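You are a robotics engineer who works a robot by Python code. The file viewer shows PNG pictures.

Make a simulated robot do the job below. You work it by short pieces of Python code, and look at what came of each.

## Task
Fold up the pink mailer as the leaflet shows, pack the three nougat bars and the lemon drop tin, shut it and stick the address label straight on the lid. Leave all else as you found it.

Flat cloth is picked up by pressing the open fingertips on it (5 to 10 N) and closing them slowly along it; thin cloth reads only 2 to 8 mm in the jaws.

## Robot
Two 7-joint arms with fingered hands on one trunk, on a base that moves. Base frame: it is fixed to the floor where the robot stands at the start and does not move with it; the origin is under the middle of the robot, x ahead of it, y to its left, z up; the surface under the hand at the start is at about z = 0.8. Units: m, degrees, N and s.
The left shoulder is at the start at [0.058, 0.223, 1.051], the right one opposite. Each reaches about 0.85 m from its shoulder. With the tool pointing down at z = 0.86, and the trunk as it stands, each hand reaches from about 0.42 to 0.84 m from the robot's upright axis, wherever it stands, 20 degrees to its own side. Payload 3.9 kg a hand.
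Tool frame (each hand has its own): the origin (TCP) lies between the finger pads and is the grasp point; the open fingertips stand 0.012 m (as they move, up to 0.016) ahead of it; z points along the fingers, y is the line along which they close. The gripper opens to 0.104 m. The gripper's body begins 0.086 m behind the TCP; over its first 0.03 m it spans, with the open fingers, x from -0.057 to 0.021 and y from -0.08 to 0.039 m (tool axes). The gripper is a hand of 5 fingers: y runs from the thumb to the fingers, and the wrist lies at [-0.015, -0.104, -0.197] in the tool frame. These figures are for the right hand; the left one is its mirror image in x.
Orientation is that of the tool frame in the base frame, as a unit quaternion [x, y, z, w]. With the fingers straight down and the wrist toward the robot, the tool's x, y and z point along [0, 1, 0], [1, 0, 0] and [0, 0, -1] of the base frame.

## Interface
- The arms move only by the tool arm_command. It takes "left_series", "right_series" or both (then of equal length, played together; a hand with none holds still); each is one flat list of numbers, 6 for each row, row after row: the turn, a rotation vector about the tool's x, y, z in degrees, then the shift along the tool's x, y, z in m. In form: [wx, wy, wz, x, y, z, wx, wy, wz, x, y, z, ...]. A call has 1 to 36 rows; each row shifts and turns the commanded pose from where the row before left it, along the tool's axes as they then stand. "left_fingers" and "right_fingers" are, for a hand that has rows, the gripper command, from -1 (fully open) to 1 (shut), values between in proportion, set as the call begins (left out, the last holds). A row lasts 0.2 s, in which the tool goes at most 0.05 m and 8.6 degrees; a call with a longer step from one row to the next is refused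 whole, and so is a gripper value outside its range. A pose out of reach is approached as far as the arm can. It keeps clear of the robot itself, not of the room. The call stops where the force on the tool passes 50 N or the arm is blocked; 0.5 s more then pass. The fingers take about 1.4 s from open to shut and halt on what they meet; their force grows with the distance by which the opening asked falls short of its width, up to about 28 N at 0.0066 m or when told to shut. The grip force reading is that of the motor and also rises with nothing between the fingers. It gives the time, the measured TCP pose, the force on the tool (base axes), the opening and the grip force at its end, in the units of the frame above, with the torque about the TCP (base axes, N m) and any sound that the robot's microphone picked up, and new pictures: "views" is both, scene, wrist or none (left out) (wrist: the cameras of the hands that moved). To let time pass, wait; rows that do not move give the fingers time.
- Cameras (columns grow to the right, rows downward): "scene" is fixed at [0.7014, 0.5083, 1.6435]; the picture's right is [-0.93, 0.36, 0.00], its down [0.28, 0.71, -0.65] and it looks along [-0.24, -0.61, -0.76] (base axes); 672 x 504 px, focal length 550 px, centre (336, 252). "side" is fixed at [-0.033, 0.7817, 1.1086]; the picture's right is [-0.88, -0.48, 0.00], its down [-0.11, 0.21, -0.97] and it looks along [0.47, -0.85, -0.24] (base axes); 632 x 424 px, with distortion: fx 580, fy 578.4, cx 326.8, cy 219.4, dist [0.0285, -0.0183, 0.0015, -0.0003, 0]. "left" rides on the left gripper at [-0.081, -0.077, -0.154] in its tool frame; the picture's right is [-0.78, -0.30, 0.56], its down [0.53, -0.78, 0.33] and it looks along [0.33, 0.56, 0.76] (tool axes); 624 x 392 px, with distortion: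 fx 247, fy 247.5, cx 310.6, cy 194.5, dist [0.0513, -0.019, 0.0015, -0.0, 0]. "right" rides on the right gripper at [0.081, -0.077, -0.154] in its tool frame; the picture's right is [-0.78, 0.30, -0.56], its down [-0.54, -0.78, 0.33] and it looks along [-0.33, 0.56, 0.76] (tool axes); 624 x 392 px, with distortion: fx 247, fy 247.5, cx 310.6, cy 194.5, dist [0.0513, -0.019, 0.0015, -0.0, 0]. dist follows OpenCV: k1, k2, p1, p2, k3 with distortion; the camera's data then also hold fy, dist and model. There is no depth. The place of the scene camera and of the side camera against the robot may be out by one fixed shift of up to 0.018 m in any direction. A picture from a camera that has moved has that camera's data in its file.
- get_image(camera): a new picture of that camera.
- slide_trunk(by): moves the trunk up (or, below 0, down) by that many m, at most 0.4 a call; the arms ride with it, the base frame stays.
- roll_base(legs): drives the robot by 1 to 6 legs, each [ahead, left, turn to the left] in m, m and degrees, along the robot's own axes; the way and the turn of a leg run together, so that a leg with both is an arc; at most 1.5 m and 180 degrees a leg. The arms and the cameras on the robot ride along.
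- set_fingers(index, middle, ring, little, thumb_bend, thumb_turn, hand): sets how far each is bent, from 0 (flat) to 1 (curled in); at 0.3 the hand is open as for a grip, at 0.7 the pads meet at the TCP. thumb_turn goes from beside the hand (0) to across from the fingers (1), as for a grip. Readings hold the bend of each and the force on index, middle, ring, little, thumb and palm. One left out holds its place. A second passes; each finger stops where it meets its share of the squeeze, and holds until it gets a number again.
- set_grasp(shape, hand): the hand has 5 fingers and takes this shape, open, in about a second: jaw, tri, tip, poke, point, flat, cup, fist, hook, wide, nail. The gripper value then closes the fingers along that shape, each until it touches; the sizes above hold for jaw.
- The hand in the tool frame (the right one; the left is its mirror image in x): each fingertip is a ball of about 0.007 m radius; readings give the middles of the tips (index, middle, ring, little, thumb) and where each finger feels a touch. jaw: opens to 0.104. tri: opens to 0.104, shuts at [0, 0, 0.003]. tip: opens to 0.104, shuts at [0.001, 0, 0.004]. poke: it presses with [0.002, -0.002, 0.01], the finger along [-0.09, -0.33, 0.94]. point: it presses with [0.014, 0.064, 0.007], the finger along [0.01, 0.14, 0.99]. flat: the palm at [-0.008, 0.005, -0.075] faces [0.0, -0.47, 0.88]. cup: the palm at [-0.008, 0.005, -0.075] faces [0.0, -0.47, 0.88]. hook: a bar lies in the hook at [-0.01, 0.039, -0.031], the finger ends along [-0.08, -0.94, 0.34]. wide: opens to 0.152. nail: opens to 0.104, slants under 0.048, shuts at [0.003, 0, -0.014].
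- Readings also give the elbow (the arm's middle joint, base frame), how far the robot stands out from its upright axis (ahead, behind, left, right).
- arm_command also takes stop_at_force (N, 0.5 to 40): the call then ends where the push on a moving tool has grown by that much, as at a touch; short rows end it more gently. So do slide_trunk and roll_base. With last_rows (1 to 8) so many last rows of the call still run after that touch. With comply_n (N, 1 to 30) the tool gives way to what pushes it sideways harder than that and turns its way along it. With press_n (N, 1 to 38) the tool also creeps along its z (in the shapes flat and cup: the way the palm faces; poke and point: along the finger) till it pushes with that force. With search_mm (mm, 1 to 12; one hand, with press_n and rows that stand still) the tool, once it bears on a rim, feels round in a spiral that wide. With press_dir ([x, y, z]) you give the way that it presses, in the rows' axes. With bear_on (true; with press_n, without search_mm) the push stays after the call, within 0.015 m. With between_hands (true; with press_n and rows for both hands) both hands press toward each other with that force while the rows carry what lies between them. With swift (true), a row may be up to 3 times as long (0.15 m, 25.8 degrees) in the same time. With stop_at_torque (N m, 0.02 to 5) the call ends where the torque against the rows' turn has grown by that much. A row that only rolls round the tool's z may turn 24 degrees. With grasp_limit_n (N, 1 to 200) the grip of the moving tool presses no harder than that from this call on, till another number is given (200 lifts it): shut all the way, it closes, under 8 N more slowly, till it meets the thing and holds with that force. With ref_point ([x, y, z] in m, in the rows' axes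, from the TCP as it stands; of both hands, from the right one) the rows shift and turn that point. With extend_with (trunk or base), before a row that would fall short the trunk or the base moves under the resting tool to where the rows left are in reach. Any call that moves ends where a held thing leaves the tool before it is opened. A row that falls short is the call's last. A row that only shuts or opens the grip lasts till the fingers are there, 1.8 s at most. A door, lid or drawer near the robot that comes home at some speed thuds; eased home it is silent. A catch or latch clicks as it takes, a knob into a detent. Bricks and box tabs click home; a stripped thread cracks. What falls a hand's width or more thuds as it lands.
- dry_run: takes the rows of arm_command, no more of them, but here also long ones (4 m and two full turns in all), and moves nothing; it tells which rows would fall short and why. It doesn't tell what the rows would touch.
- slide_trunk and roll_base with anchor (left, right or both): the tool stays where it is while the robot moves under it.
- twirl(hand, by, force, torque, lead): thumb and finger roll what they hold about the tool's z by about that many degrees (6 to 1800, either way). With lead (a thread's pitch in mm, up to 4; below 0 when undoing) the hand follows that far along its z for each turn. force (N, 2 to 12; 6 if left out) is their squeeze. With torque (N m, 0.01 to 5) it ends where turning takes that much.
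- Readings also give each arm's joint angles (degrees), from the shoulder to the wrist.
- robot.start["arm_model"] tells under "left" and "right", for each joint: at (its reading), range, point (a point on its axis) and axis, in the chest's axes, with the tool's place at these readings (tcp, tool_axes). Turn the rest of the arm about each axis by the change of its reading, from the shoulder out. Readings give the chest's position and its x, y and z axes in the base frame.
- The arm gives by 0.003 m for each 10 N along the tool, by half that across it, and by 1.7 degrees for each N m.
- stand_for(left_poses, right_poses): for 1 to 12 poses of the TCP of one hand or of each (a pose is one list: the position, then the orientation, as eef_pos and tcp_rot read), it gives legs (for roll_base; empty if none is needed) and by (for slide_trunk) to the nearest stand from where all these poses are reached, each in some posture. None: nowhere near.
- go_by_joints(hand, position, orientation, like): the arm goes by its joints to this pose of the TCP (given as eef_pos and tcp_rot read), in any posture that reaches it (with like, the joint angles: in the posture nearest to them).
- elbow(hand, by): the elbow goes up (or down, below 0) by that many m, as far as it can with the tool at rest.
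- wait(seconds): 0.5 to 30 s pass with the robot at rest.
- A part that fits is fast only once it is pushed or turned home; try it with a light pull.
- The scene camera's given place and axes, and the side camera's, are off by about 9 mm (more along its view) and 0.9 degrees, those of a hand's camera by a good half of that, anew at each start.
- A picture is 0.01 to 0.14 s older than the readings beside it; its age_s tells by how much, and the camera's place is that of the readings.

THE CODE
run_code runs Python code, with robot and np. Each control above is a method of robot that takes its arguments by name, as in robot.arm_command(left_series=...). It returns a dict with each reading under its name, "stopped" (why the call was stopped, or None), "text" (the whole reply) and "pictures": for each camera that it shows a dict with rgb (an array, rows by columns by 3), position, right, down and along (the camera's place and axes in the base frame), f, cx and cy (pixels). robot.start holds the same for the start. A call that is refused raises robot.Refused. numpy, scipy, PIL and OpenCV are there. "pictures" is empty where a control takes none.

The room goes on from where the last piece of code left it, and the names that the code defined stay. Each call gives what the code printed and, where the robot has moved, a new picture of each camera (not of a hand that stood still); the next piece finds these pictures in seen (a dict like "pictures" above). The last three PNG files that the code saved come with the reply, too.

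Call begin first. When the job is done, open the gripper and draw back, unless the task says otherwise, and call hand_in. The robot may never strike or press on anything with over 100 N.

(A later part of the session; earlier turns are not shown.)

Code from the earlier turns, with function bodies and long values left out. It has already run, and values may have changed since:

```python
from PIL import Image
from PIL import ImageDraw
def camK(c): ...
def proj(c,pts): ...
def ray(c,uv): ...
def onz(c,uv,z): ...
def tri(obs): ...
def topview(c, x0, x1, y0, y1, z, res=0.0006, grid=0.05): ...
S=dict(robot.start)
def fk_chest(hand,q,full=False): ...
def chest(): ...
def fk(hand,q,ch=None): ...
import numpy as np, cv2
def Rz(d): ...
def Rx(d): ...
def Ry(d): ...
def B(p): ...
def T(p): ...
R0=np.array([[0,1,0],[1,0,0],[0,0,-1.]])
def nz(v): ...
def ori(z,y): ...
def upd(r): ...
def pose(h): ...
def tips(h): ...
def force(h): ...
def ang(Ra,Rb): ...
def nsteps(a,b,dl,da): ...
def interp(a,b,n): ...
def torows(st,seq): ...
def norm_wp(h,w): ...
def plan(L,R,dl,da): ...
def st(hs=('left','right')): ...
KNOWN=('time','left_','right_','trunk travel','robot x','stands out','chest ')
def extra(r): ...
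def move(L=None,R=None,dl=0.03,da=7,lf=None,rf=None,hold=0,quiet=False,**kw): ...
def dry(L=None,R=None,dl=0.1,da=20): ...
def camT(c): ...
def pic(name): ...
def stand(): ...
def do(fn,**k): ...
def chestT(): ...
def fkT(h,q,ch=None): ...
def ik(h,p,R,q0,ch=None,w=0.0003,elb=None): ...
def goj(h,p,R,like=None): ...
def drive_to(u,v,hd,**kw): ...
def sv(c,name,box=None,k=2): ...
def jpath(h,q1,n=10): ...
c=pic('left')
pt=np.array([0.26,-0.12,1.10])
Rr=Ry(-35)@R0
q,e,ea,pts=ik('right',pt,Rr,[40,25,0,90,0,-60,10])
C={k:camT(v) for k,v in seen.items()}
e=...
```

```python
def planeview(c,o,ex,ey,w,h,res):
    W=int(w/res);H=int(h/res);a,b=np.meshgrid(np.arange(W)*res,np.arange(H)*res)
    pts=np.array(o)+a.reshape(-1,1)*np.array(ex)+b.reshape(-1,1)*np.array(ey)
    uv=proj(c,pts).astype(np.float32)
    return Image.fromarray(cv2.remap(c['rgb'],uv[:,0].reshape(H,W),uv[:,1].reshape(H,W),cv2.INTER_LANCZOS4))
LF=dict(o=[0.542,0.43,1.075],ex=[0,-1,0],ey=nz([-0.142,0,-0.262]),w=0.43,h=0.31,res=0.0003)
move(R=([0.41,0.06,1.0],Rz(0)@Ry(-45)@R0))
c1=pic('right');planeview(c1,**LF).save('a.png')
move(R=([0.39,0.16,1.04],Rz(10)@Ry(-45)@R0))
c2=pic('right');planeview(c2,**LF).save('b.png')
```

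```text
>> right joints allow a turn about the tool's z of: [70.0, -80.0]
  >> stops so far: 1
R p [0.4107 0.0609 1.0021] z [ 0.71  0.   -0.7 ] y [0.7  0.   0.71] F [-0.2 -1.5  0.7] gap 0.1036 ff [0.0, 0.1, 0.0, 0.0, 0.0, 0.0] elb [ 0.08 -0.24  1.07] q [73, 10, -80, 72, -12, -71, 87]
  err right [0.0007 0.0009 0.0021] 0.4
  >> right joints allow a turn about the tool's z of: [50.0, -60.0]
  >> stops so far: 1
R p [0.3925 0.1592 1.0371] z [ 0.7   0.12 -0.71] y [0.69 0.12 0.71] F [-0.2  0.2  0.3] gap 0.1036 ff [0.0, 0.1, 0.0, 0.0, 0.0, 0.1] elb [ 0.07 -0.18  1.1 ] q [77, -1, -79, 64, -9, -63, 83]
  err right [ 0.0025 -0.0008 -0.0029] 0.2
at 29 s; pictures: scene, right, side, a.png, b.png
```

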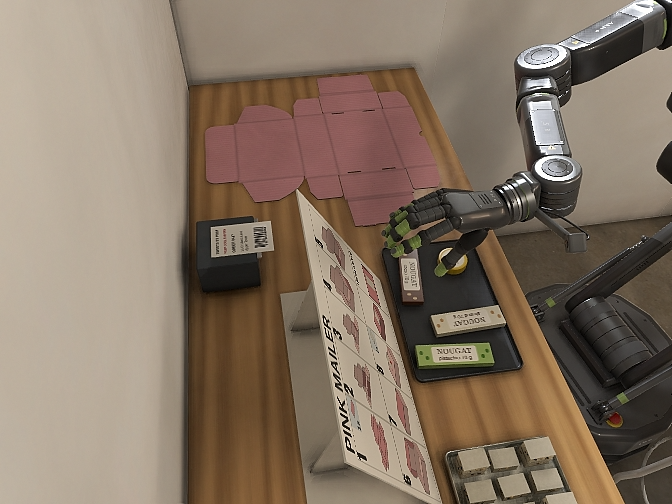

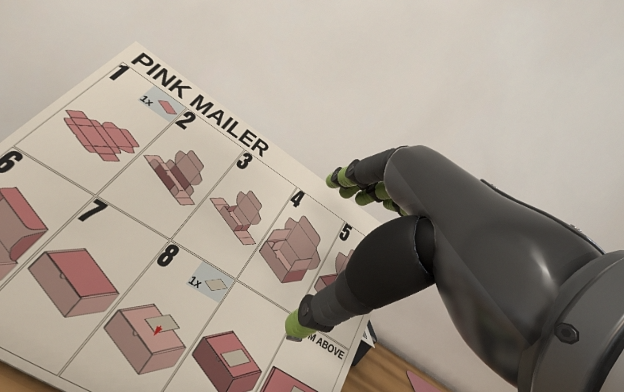

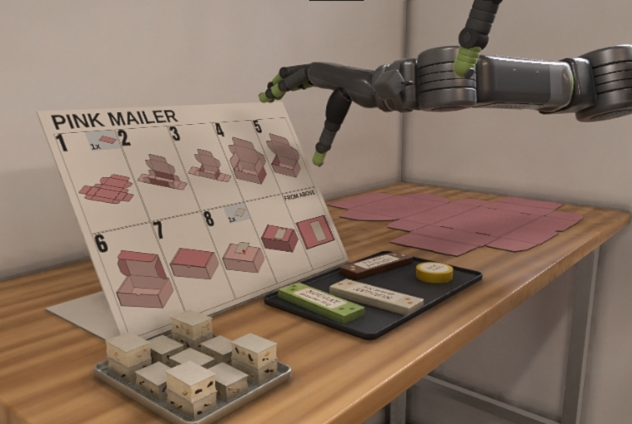

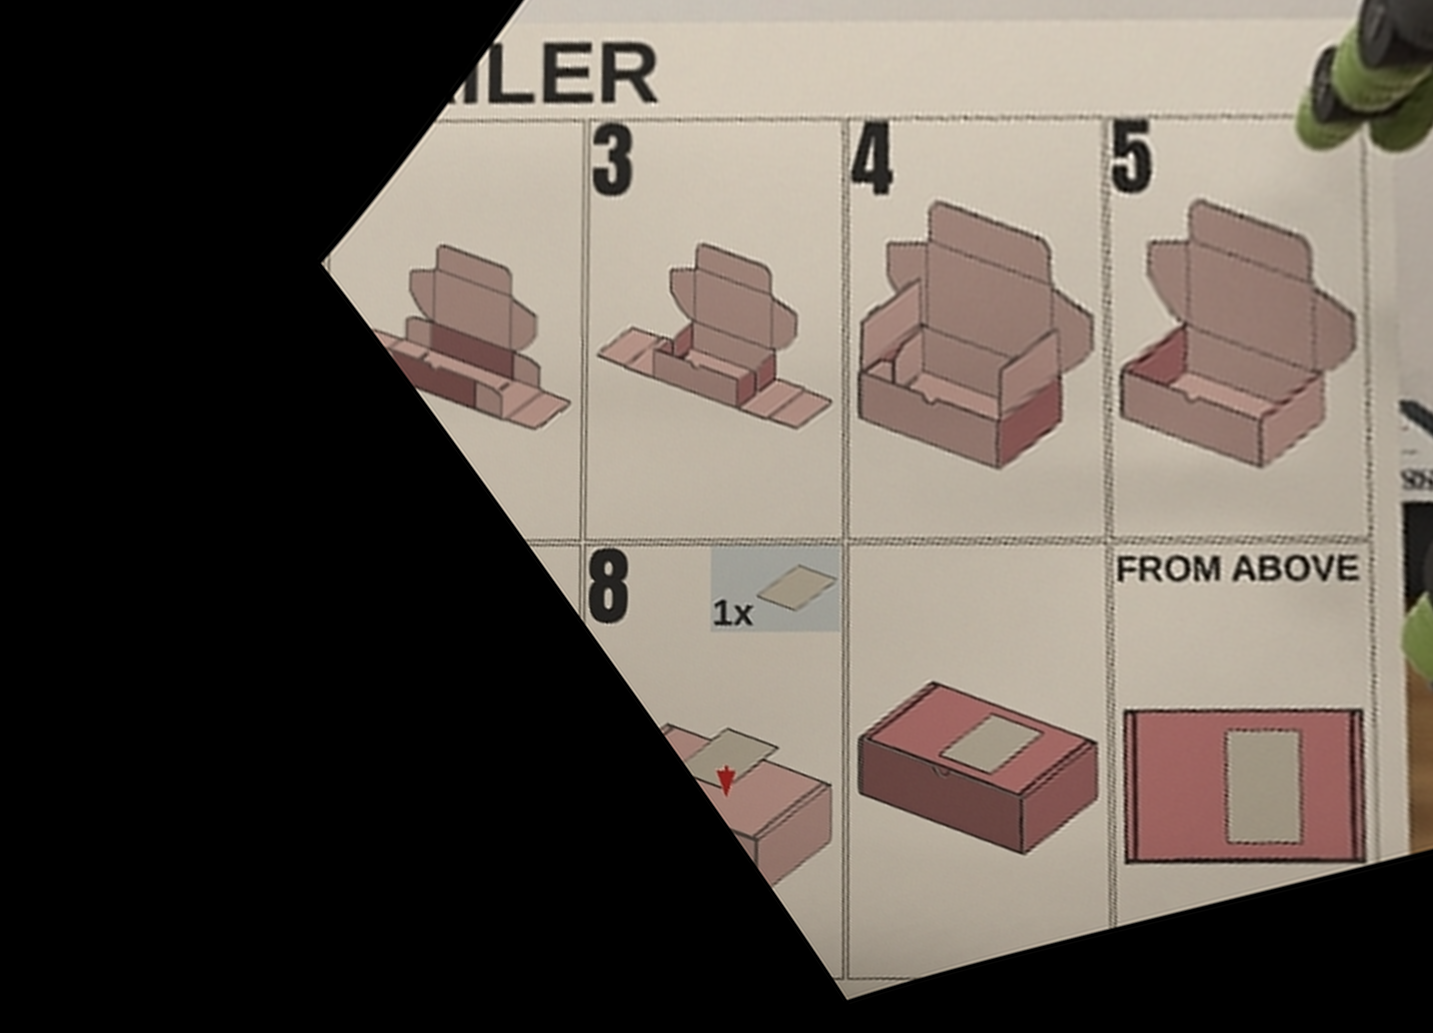

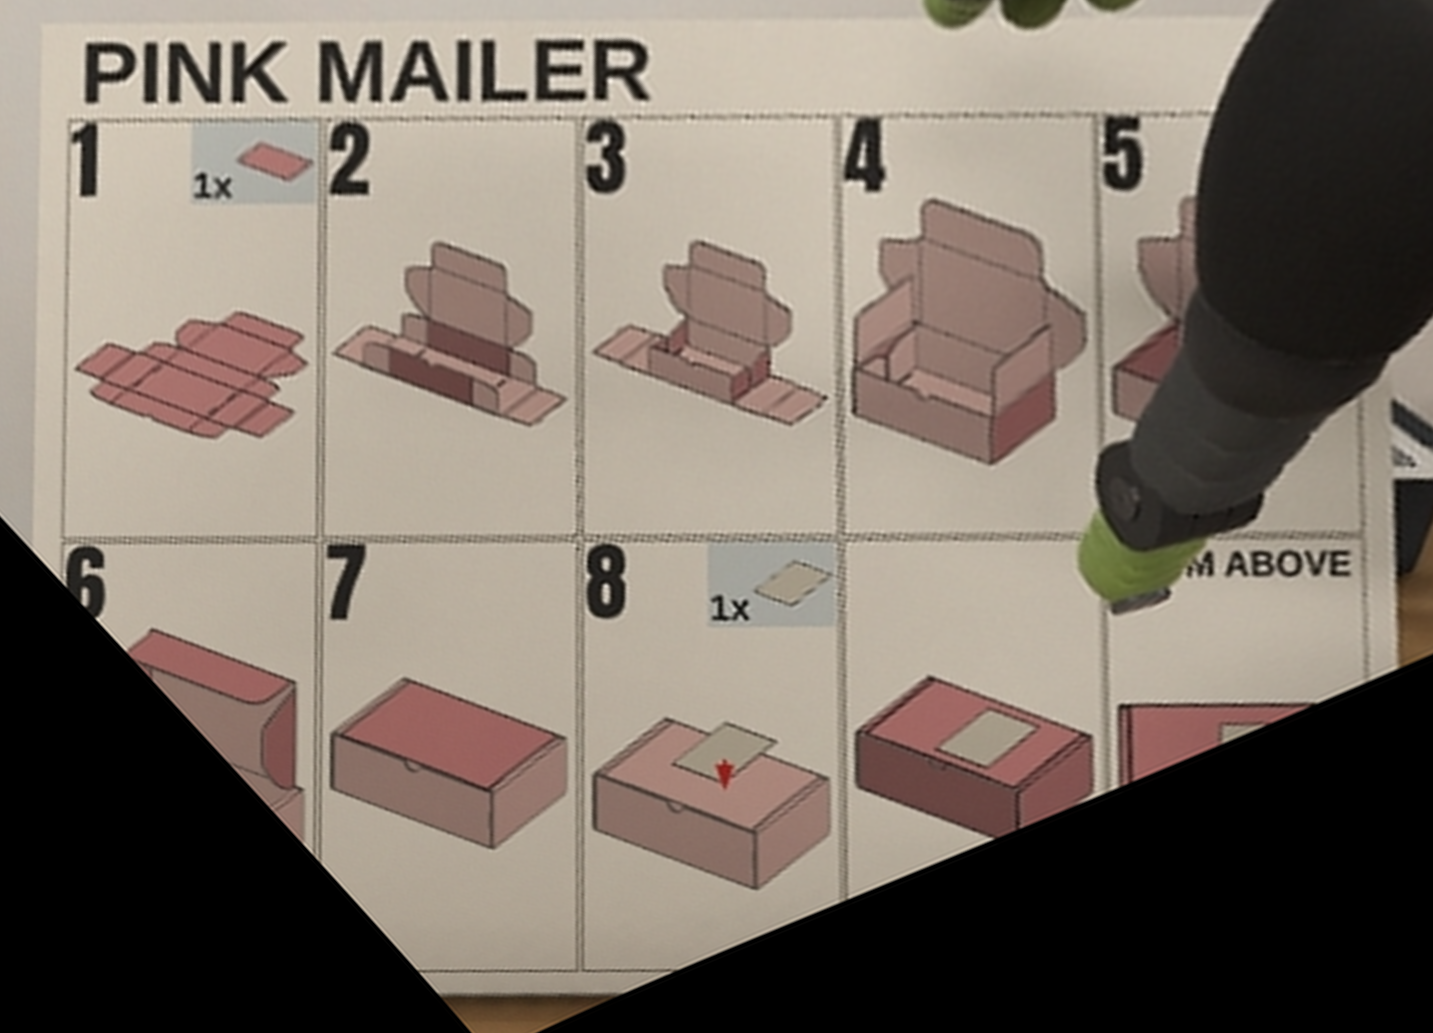

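```python
move(R=([0.25,-0.15,1.08],Ry(-35)@R0))
move(L=([0.12,0.42,0.98],Rz(39)@Ry(-20)@R0))
ims=[]
def snap(tag,h='left',cam='side',half=130):
    c=pic(cam);p,R=pose(h);uv=proj(c,p+R@np.array([0,-0.01,-0.05]))[0]
    im=Image.fromarray(c['rgb']).crop((int(uv[0]-half),int(uv[1]-half),int(uv[0]+half),int(uv[1]+half))).resize((480,480),Image.LANCZOS)
    ImageDraw.Draw(im).text((4,4),tag,fill=(255,255,0));ims.append(im)
    print(tag,S[h+'_bend'],S[h+'_finger_gap'],np.round(S[h+'_fingertips'],4).tolist())
def sheet(ims,name,n=3):
    w,h=ims[0].size;o=Image.new('RGB',(w*n,h*((len(ims)+n-1)//n)))
    for i,im in enumerate(ims):o.paste(im,((i%n)*w,(i//n)*h))
    o.save(name)
def grip(h,v,n=7,**kw):
    r=upd(robot.arm_command(**{h+'_series':[0.0]*6*n,h+'_fingers':v},**kw));return r
snap('jaw open');grip('left',1);snap('jaw shut')
do('set_grasp',shape='nail',hand='left');snap('nail open');grip('left',0.3);snap('nail .3');grip('left',1);snap('nail shut')
do('set_grasp',shape='flat',hand='left');snap('flat')
sheet(ims,'a.png')
```

```text
>> right joints allow a turn about the tool's z of: [30.0, -260.0]
  >> stops so far: 1
R p [ 0.2487 -0.1506  1.0852] z [ 0.58  0.01 -0.82] y [0.82 0.   0.58] F [-0.1 -0.2  0.3] gap 0.1036 ff [0.1, 0.0, 0.1, 0.1, 0.0, 0.0] elb [ 0.02 -0.46  1.12] q [74, 52, -68, 132, 15, -92, 77]
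  err right [-0.0013 -0.0006  0.0052] 0.6
  >> left joints allow a turn about the tool's z of: [240.0, -210.0]
  >> stops so far: 1
L p [0.1175 0.422  0.9815] z [ 0.26  0.22 -0.94] y [0.73 0.59 0.34] F [-0.   0.1 -0.5] gap 0.1038 ff [0.1, 0.1, 0.1, 0.0, 0.1, 0.0] elb [-0.24  0.4   0.94] q [22, 38, -4, 124, 6, -93, 40]
  err left [-0.0025  0.002   0.0015] 0.5
jaw open [0.3, 0.3, 0.3, 0.3, 0.3, 0.97] 0.1038 [[-0.0063, 0.0581, 0.0033], [0.0108, 0.0592, 0.004], [0.0281, 0.0597, 0.0001], [0.0427, 0.0561, -0.0192], [-0.0001, -0.0596, 0.0016]]
jaw shut [0.7, 0.71, 0.71, 0.71, 0.74, 1.0] 0.0 [[-0.0077, 0.0042, 0.004], [0.0089, 0.0019, 0.004], [0.0274, 0.0042, 0.0002], [0.0429, 0.0051, -0.012], [-0.0007, -0.0013, 0.0005]]
  >> stops so far: 1
nail open [0.33, 0.91, 0.94, 0.94, 0.32, 0.98] 0.0944 [[-0.0009, 0.055, 0.0041], [0.0099, -0.0051, -0.0431], [0.0253, -0.0075, -0.0548], [0.0354, -0.0095, -0.0581], [0.0012, -0.0536, 0.0033]]
nail .3 [0.67, 0.93, 0.95, 0.96, 0.45, 1.0] 0.0366 [[-0.0012, 0.0247, -0.0142], [0.0093, -0.003, -0.0466], [0.0252, -0.0066, -0.0554], [0.037, -0.0077, -0.0611], [-0.0013, -0.0267, -0.0152]]
nail shut [0.77, 1.0, 1.0, 1.0, 0.51, 1.0] 0.0001 [[-0.0054, 0.0029, -0.0134], [0.0085, -0.0038, -0.0585], [0.025, -0.0053, -0.064], [0.0369, -0.0058, -0.0701], [-0.0031, -0.0067, -0.0149]]
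  >> stops so far: 1
flat [0.02, 0.06, 0.04, 0.19, 0.74, 0.33] 0.0956 [[-0.0114, 0.0943, -0.0219], [0.0109, 0.0977, -0.0124], [0.0322, 0.0929, -0.0183], [0.0551, 0.0642, -0.0258], [-0.044, 0.0537, -0.0463]]
at 48 s; pictures: scene, right, left, side, a.png
```

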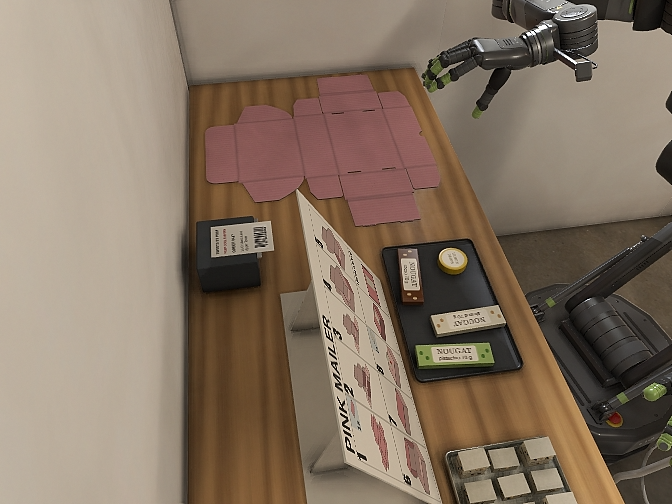

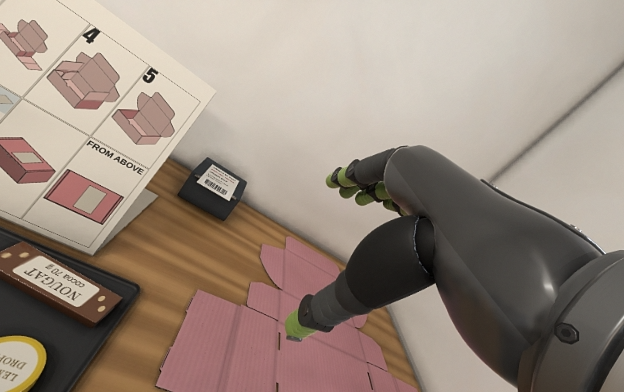

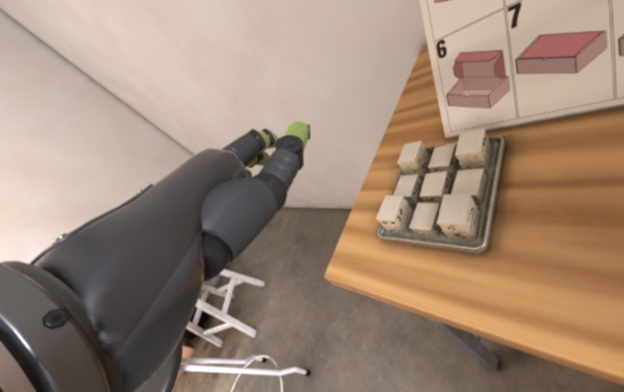

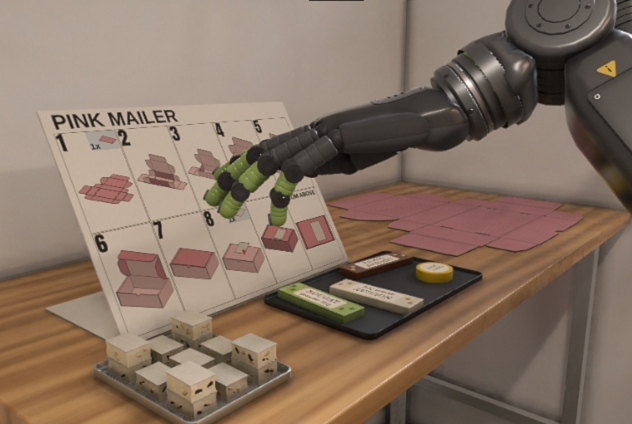

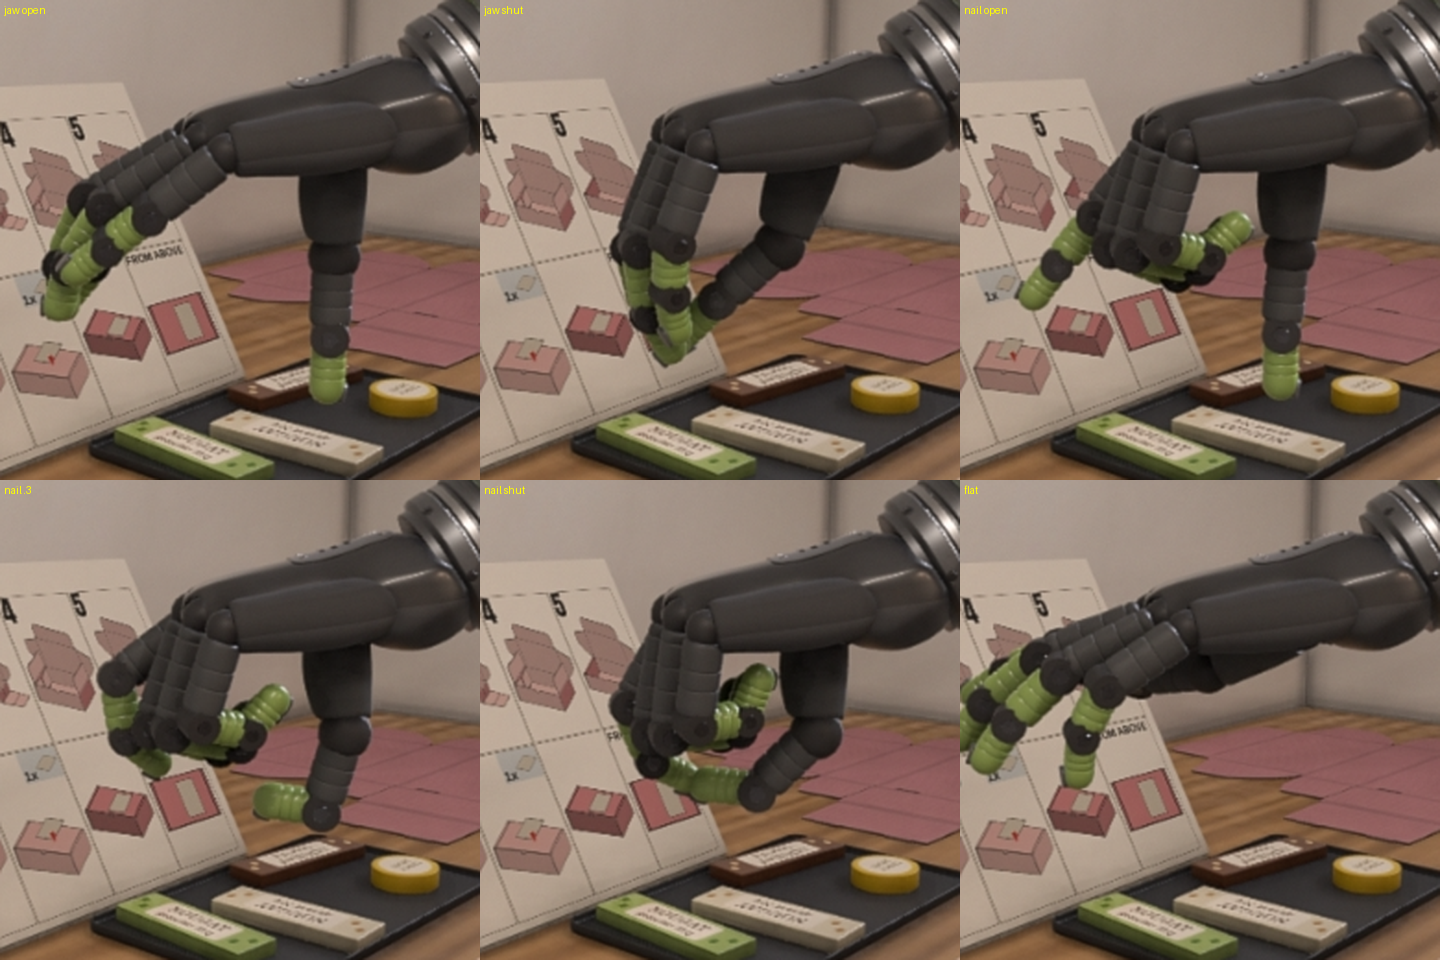

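```python
ims=[]
for s in('point','poke','hook','cup','wide','fist'):
    do('set_grasp',shape=s,hand='left');snap(s,half=150)
sheet(ims,'a.png');ims=[]
do('set_grasp',shape='jaw',hand='left')
def fing(h,**k):
    r=upd(robot.set_fingers(hand=h,**k));return r
for b,tb,tt in((0,0,1),(0.15,0.15,1),(0.45,0.3,0.5),(0.6,0.3,0),(0.85,0,0),(0.3,1,0)):
    fing('left',index=b,middle=b,ring=b,little=b,thumb_bend=tb,thumb_turn=tt);snap(str((b,tb,tt)),half=150)
sheet(ims,'b.png')
```

```text
>> stops so far: 1
point [0.25, 0.98, 0.98, 0.96, 0.95, 0.57] 0.0001 [[-0.0137, 0.0666, -0.0026], [0.009, -0.0078, -0.0545], [0.0252, -0.0096, -0.0607], [0.036, -0.011, -0.0596], [-0.0182, 0.0332, -0.0275]]
  >> stops so far: 1
poke [0.65, 0.9, 0.92, 0.93, 1.0, 0.95] 0.0001 [[-0.0015, 0.0063, 0.0045], [0.0097, -0.004, -0.0437], [0.0251, -0.0063, -0.0495], [0.0388, -0.009, -0.0556], [-0.0097, -0.0002, -0.0397]]
  >> stops so far: 1
hook [0.58, 0.49, 0.55, 0.62, 0.76, 0.17] 0.04 [[-0.0078, 0.0339, -0.0178], [0.0103, 0.0395, -0.0076], [0.0281, 0.0343, -0.0149], [0.047, 0.0263, -0.0289], [-0.0487, 0.0493, -0.0425]]
  >> stops so far: 1
cup [0.0, 0.0, 0.0, 0.05, 0.76, 0.23] 0.0519 [[-0.0189, 0.0973, -0.0269], [0.0081, 0.1071, -0.0203], [0.0372, 0.0962, -0.0231], [0.0624, 0.0721, -0.0342], [-0.0547, 0.0417, -0.0355]]
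  >> stops so far: 1
wide [0.13, 0.15, 0.12, 0.0, 0.01, 0.95] 0.1274 [[-0.0062, 0.0843, -0.015], [0.0113, 0.0835, -0.0127], [0.0283, 0.0835, -0.017], [0.0486, 0.0766, -0.036], [-0.0067, -0.0784, -0.0079]]
  >> stops so far: 1
fist [0.97, 0.96, 0.97, 0.96, 0.87, 0.63] 0.0001 [[-0.0054, -0.0052, -0.0533], [0.0089, -0.0084, -0.0527], [0.0259, -0.0102, -0.0592], [0.0368, -0.0113, -0.0598], [-0.0217, 0.0205, -0.0191]]
  >> stops so far: 1
(0, 0, 1) [0.2, 0.04, 0.0, 0.16, 0.09, 0.94] 0.1348 [[-0.01, 0.0735, -0.0052], [0.0101, 0.1012, -0.0141], [0.033, 0.0974, -0.0237], [0.0505, 0.0665, -0.0265], [-0.0036, -0.0743, -0.0047]]
(0.15, 0.15, 1) [0.15, 0.15, 0.15, 0.15, 0.18, 0.99] 0.1362 [[-0.0088, 0.0801, -0.0084], [0.0105, 0.0857, -0.0029], [0.0308, 0.0808, -0.0098], [0.0478, 0.0674, -0.0276], [0.0007, -0.071, -0.0032]]
(0.45, 0.3, 0.5) [0.35, 0.41, 0.41, 0.46, 0.33, 0.64] 0.1061 [[-0.0062, 0.0521, 0.004], [0.0108, 0.0439, 0.0058], [0.0273, 0.0457, 0.0006], [0.0423, 0.0403, -0.0122], [-0.0512, -0.061, -0.0087]]
(0.6, 0.3, 0) [0.6, 0.6, 0.6, 0.47, 0.3, 0.18] 0.1123 [[-0.0061, 0.0206, 0.0041], [0.0117, 0.0195, 0.0042], [0.0281, 0.0211, -0.0004], [0.046, 0.0371, -0.0106], [-0.1008, -0.0401, -0.0564]]
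(0.85, 0, 0) [0.81, 0.83, 0.82, 0.64, 0.0, 0.02] 0.1149 [[-0.0055, -0.0138, -0.0157], [0.0099, -0.0147, -0.0231], [0.0242, -0.0156, -0.024], [0.0405, 0.0116, -0.0093], [-0.1077, -0.0458, -0.0903]]
(0.3, 1, 0) [0.5, 0.51, 0.54, 0.36, 0.93, 0.07] 0.0621 [[-0.0055, 0.0328, 0.0044], [0.0107, 0.0325, 0.0035], [0.0261, 0.029, 0.0002], [0.044, 0.0518, -0.0158], [-0.0572, 0.0388, -0.0529]]
at 65 s; pictures: scene, left, side, a.png, b.png
```

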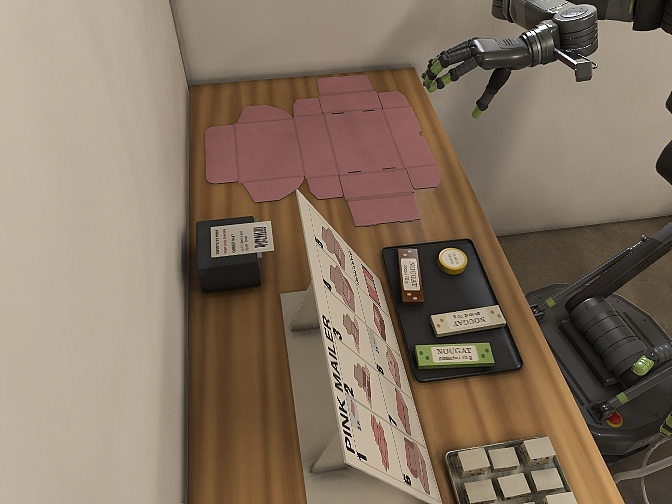

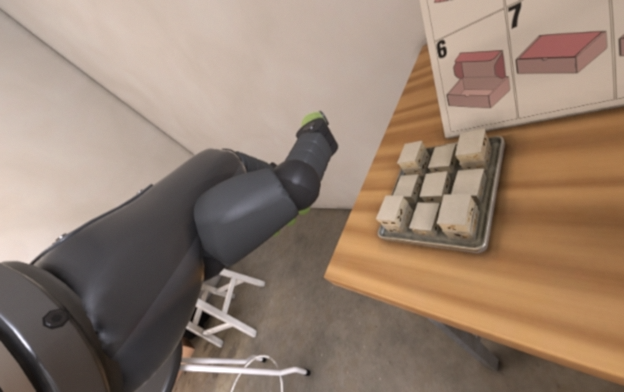

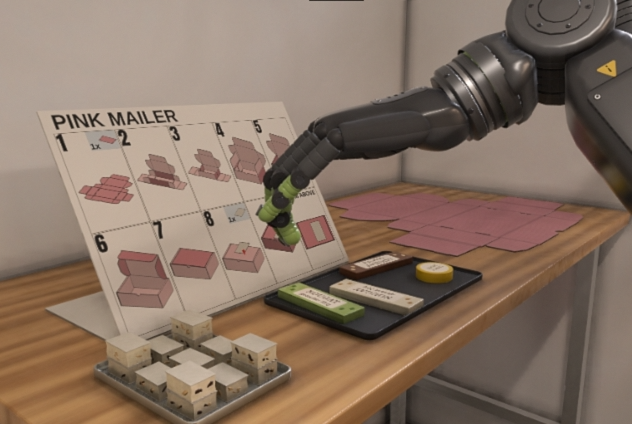

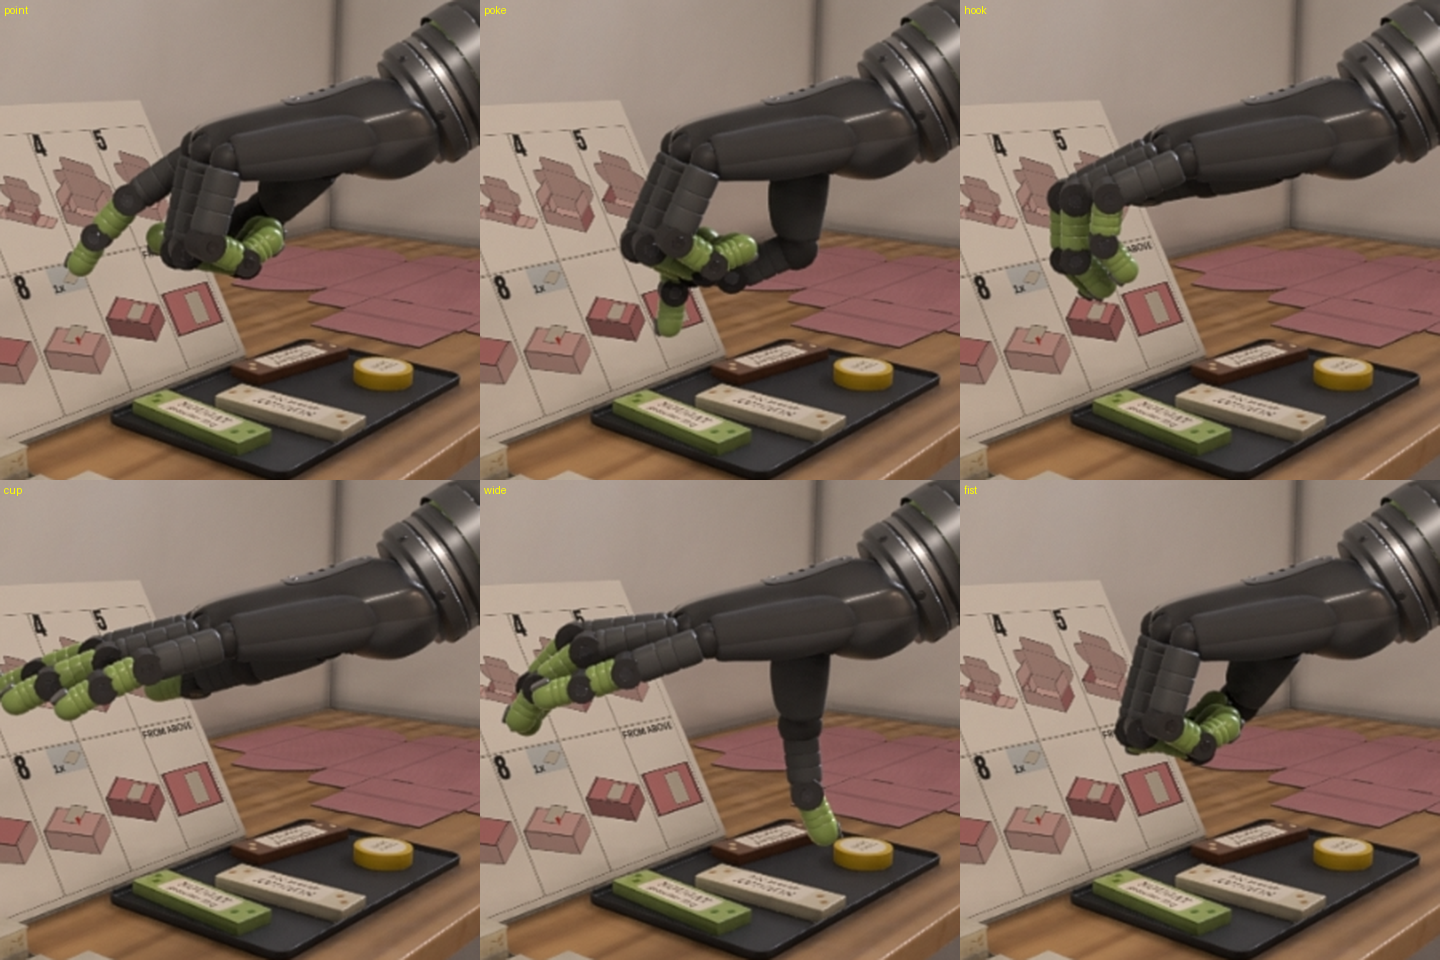

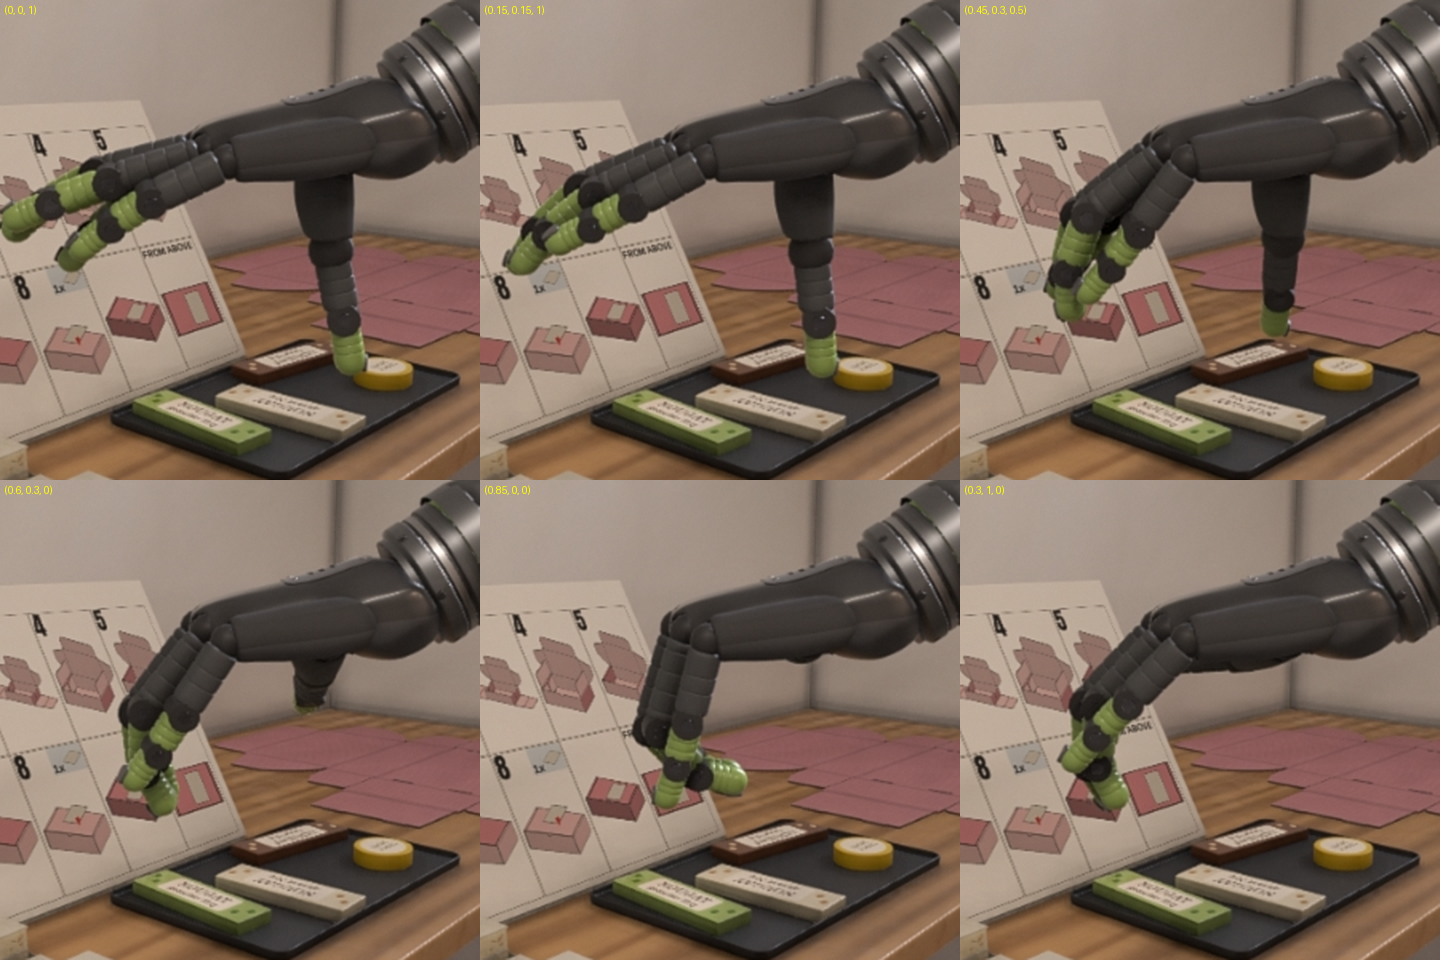

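```python
do('set_grasp',shape='jaw',hand='left')
def worst_elbow(h,p,R):
    c,A=chestT();sh=c+A@np.array([0.04,0.225 if h=='left' else -0.221,0])
    w=p+R@np.array([0.015 if h=='left' else -0.015,-0.104,-0.197]);d=np.linalg.norm(w-sh);a,b=0.328,0.304
    if d>a+b: return None,d
    t=(a*a-b*b+d*d)/(2*d);r=np.sqrt(max(0,a*a-t*t));n=(w-sh)/d;cen=sh+n*t
    return round(cen[1]-r*np.sqrt(1-n[1]**2),3),round(d,3)
move(L=([0.2,0.25,1.1],Rz(10)@Ry(-30)@R0),R=([0.27,-0.08,1.08],Rz(10)@Ry(-30)@R0))
print(S['stands out'])
drive_to(-0.29,-0.12,-8);st()
```

```text
>> stops so far: 1
  >> left joints allow a turn about the tool's z of: [230.0, -80.0]
  >> right joints allow a turn about the tool's z of: [40.0, -240.0]
  >> stops so far: 1
L p [0.1996 0.2504 1.103 ] z [ 0.49  0.09 -0.87] y [0.85 0.16 0.5 ] F [-0.7 -0.  -0.1] gap 0.1036 ff [0.1, 0.0, 0.1, 0.1, 0.0, 0.0] elb [-0.12  0.36  0.98] q [47, 26, -19, 125, 15, -94, 30]
R p [ 0.2695 -0.0804  1.078 ] z [ 0.49  0.08 -0.87] y [0.86 0.15 0.5 ] F [ 0.6 -0.5  0.6] gap 0.1036 ff [0.0, 0.1, 0.0, 0.0, 0.0, 0.0] elb [ 0.05 -0.42  1.12] q [76, 42, -67, 121, 22, -85, 70]
  err left [-0.0004  0.0004  0.003 ] 0.5
  err right [-0.0005 -0.0004 -0.002 ] 0.4
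[0.609, 0.371, 0.43, 0.503]
  >> stops so far: 1
stand (array([-0.29531972, -0.12195997]), np.float64(-8.3)) [0.609, 0.371, 0.429, 0.504]
L p [ 0.2674 -0.0047  1.1027] z [ 0.49 -0.07 -0.87] y [ 0.86 -0.13  0.5 ] F [ 0.1  0.1 -0.7] gap 0.1036 ff [0.1, 0.1, 0.0, 0.1, 0.0, 0.1] elb [0.   0.2  0.98] q [47, 26, -19, 125, 15, -94, 30]
R p [ 0.2299 -0.3423  1.0779] z [ 0.49 -0.08 -0.87] y [ 0.86 -0.14  0.5 ] F [-0.  -0.5 -0.5] gap 0.1036 ff [0.1, 0.0, 0.1, 0.0, 0.0, 0.1] elb [-0.09 -0.59  1.12] q [76, 42, -67, 121, 22, -85, 70]
at 70 s; pictures: scene, right, left, side
```

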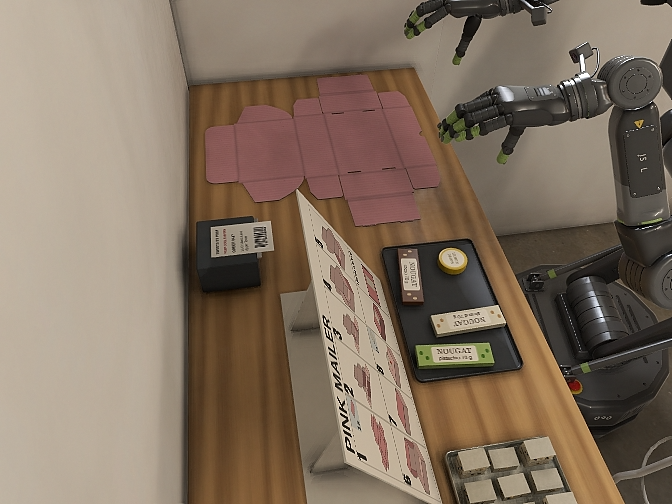

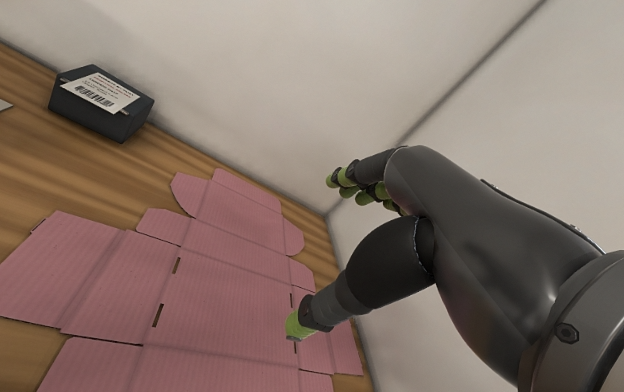

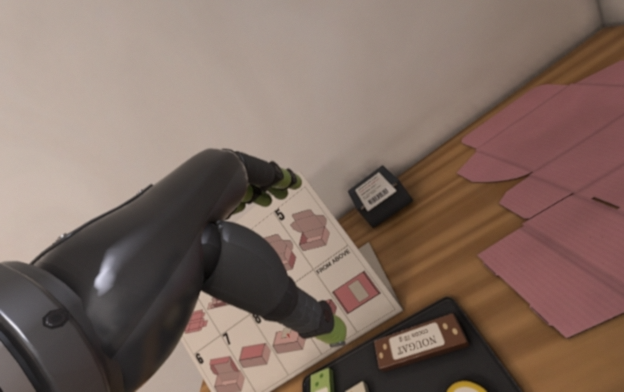

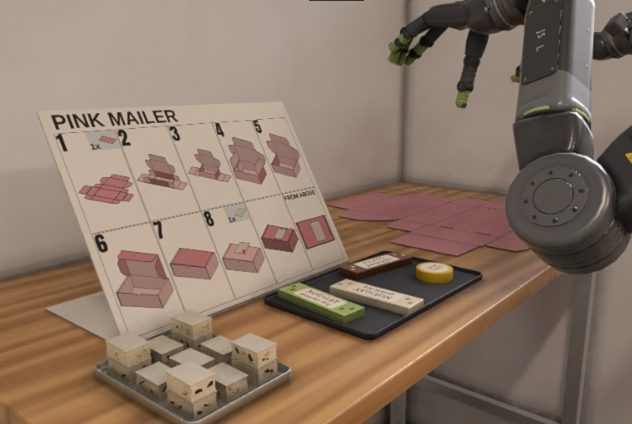

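```python
CAL={'left':[],'right':[]}
def calshot(h):
    do('wait',seconds=0.5);c=pic(h);c['tool']=pose(h);c['tips']=np.array(S[h+'_fingertips']);CAL[h].append(c);return c
def extra(r):
    for l in r['text'].split('\n'):
        if l.strip() and not l.startswith(KNOWN) and 'joints allow' not in l and 'stops so far' not in l: print('  >>',l)
poses=[([0.33,-0.42,1.0],Rz(-10)@R0),([0.42,-0.42,0.95],Rz(-25)@R0),([0.45,-0.47,1.0],Rz(5)@Ry(10)@R0),([0.36,-0.36,0.92],Rz(-30)@Ry(5)@R0)]
for p,R in poses: print(worst_elbow('right',np.array(p),R))
move(L=([0.2,0.0,1.1],Rz(-8)@Ry(-30)@R0))
for p,R in poses:
    move(R=(p,R));c=calshot('right')
sheet([Image.fromarray(c['rgb']) for c in CAL['right']],'a.png',2)
```

```text
(np.float64(-0.553), np.float64(0.532))
(np.float64(-0.421), np.float64(0.623))
(None, np.float64(0.7009225414897254))
(np.float64(-0.461), np.float64(0.582))
L p [ 0.1992 -0.0001  1.1013] z [ 0.5  -0.07 -0.86] y [ 0.86 -0.12  0.5 ] F [-0.1  0.3  0.3] gap 0.1036 ff [0.1, 0.1, 0.0, 0.0, 0.0, 0.1] elb [-0.01  0.2   0.97] q [43, 27, -19, 138, 14, -104, 33]
R p [ 0.3291 -0.4178  0.9976] z [ 0.  0. -1.] y [ 0.99 -0.17  0.  ] F [-0.1 -0.2  0.9] gap 0.1036 ff [0.0, 0.0, 0.0, 0.1, 0.0, 0.0] elb [-0.05 -0.54  1.13] q [81, 32, -66, 73, 52, -75, 40]
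  err right [-0.0009  0.0022 -0.0024] 0.3
R p [ 0.4228 -0.4192  0.9516] z [-0.  0. -1.] y [ 0.91 -0.42 -0.01] F [ 0.6  0.5 -0.1] gap 0.1036 ff [0.0, 0.1, 0.1, 0.0, 0.1, 0.0] elb [ 0.02 -0.41  1.15] q [85, 6, -67, 22, 46, -61, 37]
  err right [0.0028 0.0008 0.0016] 0.4
  >> right hand out of reach, approached as far as the arm can: row 1 (row 1: joint 4 at its end (1 is at the shoulder); short by 0.006 m and 2.0 degrees)
R p [ 0.4253 -0.4247  0.9607] z [-0.03  0.   -1.  ] y [ 0.93 -0.36 -0.02] F [-0.2  1.   1.1] gap 0.1036 ff [0.0, 0.1, 0.1, 0.0, 0.0, 0.0] elb [ 0.02 -0.37  1.17] q [90, -2, -63, 3, 51, -56, 21]
  err right [-0.0247  0.0453 -0.0393] 27.3
R p [ 0.3611 -0.3592  0.9219] z [-0.07  0.05 -1.  ] y [ 0.86 -0.5  -0.08] F [ 0.2  0.5 -0.8] gap 0.1036 ff [0.0, 0.0, 0.1, 0.1, 0.1, 0.1] elb [-0.   -0.46  1.11] q [79, 14, -71, 54, 43, -78, 60]
  err right [0.0011 0.0008 0.0019] 0.4
at 79 s; pictures: scene, right, left, side, a.png
```

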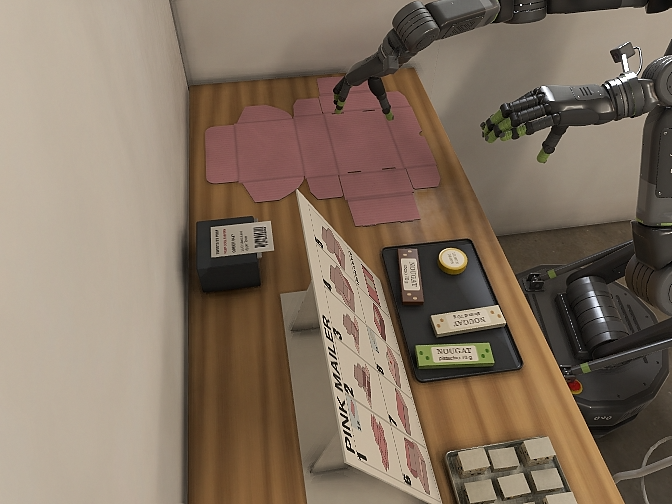

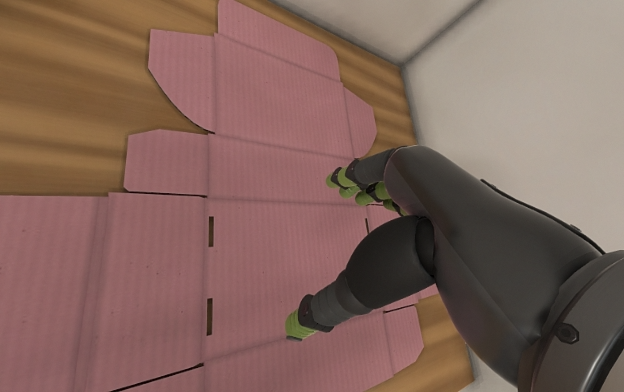

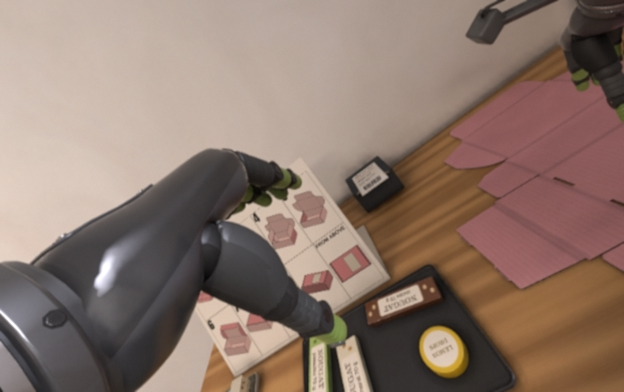

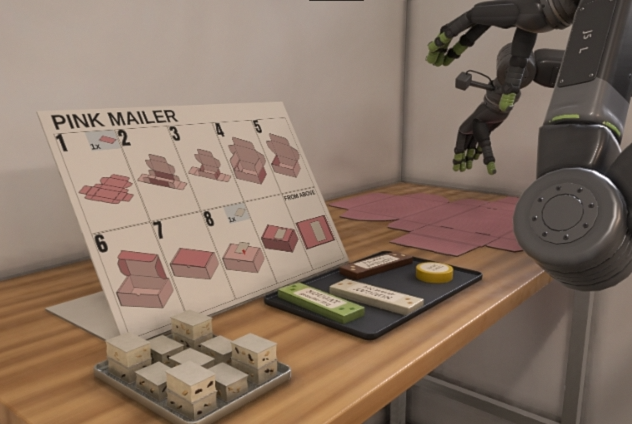

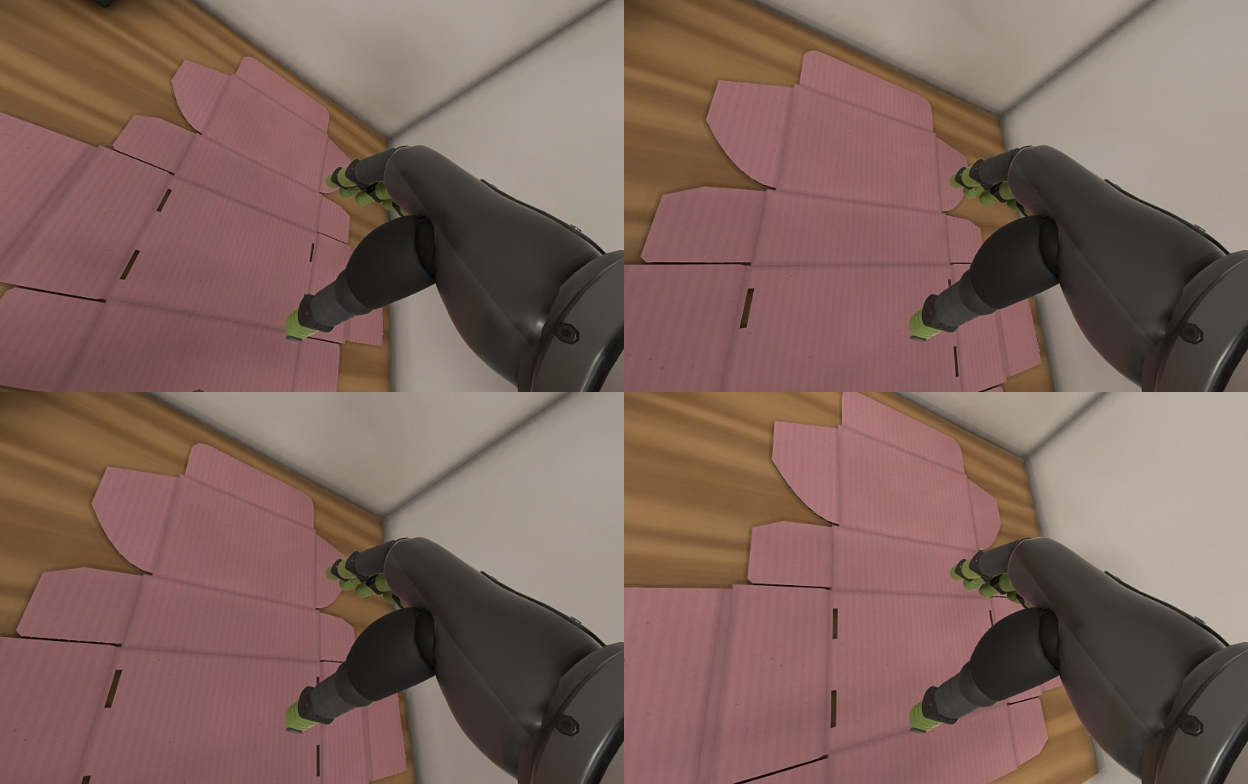

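```python
do('set_grasp',shape='poke',hand='right');do('wait',seconds=1)
def touch(h,d,f=2,dl=0.002,**kw):
    p,R=pose(h);k={'L' if h=='left' else 'R':(p+np.array(d),R)}
    r=move(**k,dl=dl,stop_at_force=f,quiet=True,**kw);return r
Rd=Rz(-10)@R0
move(R=([0.33,-0.36,0.835],Rd));calshot('right')
r=touch('right',[0,0,-0.03],1.5,0.001);st(['right']);print(tips('right')[0]);print(r['text'])
```

```text
R p [ 0.3283 -0.3625  0.8319] z [-0. -0. -1.] y [ 0.99 -0.17 -0.  ] F [ 0.1 -0.1  0.4] gap 0.0 ff [0.0, 0.0, 0.0, 0.0, 0.0, 0.0] elb [-0.04 -0.51  1.05] q [67, 25, -73, 68, 39, -61, 50]
  err right [-0.0017 -0.0025 -0.0031] 0.5
  >> stopped in row 23 (right hand): the force on the tool changed by as much as was asked; the commanded pose now lies on the row's line, as far along as the tool got
STOPPED stopped in row 23 (right hand): the force on the tool changed by as much as was asked; the commanded pose now lies on the row's line, as far along as the tool got
R p [ 0.3276 -0.3634  0.8132] z [-0. -0. -1.] y [ 0.99 -0.17 -0.  ] F [-1.2  0.2  1.6] gap 0.0 ff [1.2, 0.0, 0.0, 0.0, 0.0, 0.0] elb [-0.05 -0.5   1.04] q [66, 24, -73, 66, 38, -59, 50]
[ 0.32867721 -0.36002192  0.81019059]
time: 88.2
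left_eef_pos: [0.1979, -0.0365, 1.1022]
left_tcp_rot: [0.784, 0.564, 0.151, 0.211]
left_ft_force: [-0.3, -0.1, 0.2]
left_moment: [-0.01, -0.02, -0.02]
left_finger_gap: 0.1036
left_gripper_force: 0.0
left_shape: jaw
left_bend: [0.3, 0.3, 0.3, 0.31, 0.3, 0.97]
left_finger forces: [0.1, 0.1, 0.0, 0.0, 0.0, 0.0]
left_fingertips: [[-0.0063, 0.0582, 0.003], [0.0113, 0.0593, 0.004], [0.0288, 0.0607, -0.0001], [0.0425, 0.0563, -0.019], [0.0001, -0.0603, 0.0007]]
left_joint angles: [43.1, 26.6, -18.5, 138.6, 14.1, -104.1, 32.8]
left_elbow: [0.0241, 0.2045, 0.9692]
right_eef_pos: [0.2559, -0.417, 0.8132]
right_tcp_rot: [0.82, 0.572, -0.002, -0.001]
right_ft_force: [-1.1, 0.4, 1.6]
right_moment: [0.0, -0.01, 0.02]
right_finger_gap: 0.0
right_gripper_force: 0.1
right_shape: poke
right_bend: [0.71, 0.93, 0.95, 0.96, 1.0, 1.0]
right_finger forces: [1.2, 0.0, 0.0, 0.0, 0.0, 0.0]
right_fingertips: [[0.0035, 0.0005, 0.003], [-0.0092, -0.004, -0.0465], [-0.0251, -0.0075, -0.0546], [-0.0364, -0.0075, -0.061], [0.0059, -0.0026, -0.0414]]
right_touch: [[0.0066, 0.0021, 0.0107], -, -, -, -]
right_joint angles: [65.7, 24.0, -72.9, 66.3, 38.3, -59.0, 49.9]
right_elbow: [-0.1372, -0.4852, 1.0445]
right joints allow a turn about the tool's z of: [70.0, -70.0]
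trunk travel left (down, up): [-0.293, 0.099]
robot x, y, heading: [-0.3126, -0.0661, -18.8]
stands out: [0.689, 0.371, 0.435, 0.415]
chest position: [-0.3264, -0.0617, 1.1788]
chest axes: [[0.9462, -0.3214, -0.0382], [0.3216, 0.9469, -0.0001], [0.0362, -0.0122, 0.9993]]
stops so far: 1
stopped in row 23 (right hand): the force on the tool changed by as much as was asked; the commanded pose now lies on the row's line, as far along as the tool got
at 88 s; pictures: scene, right, side
```

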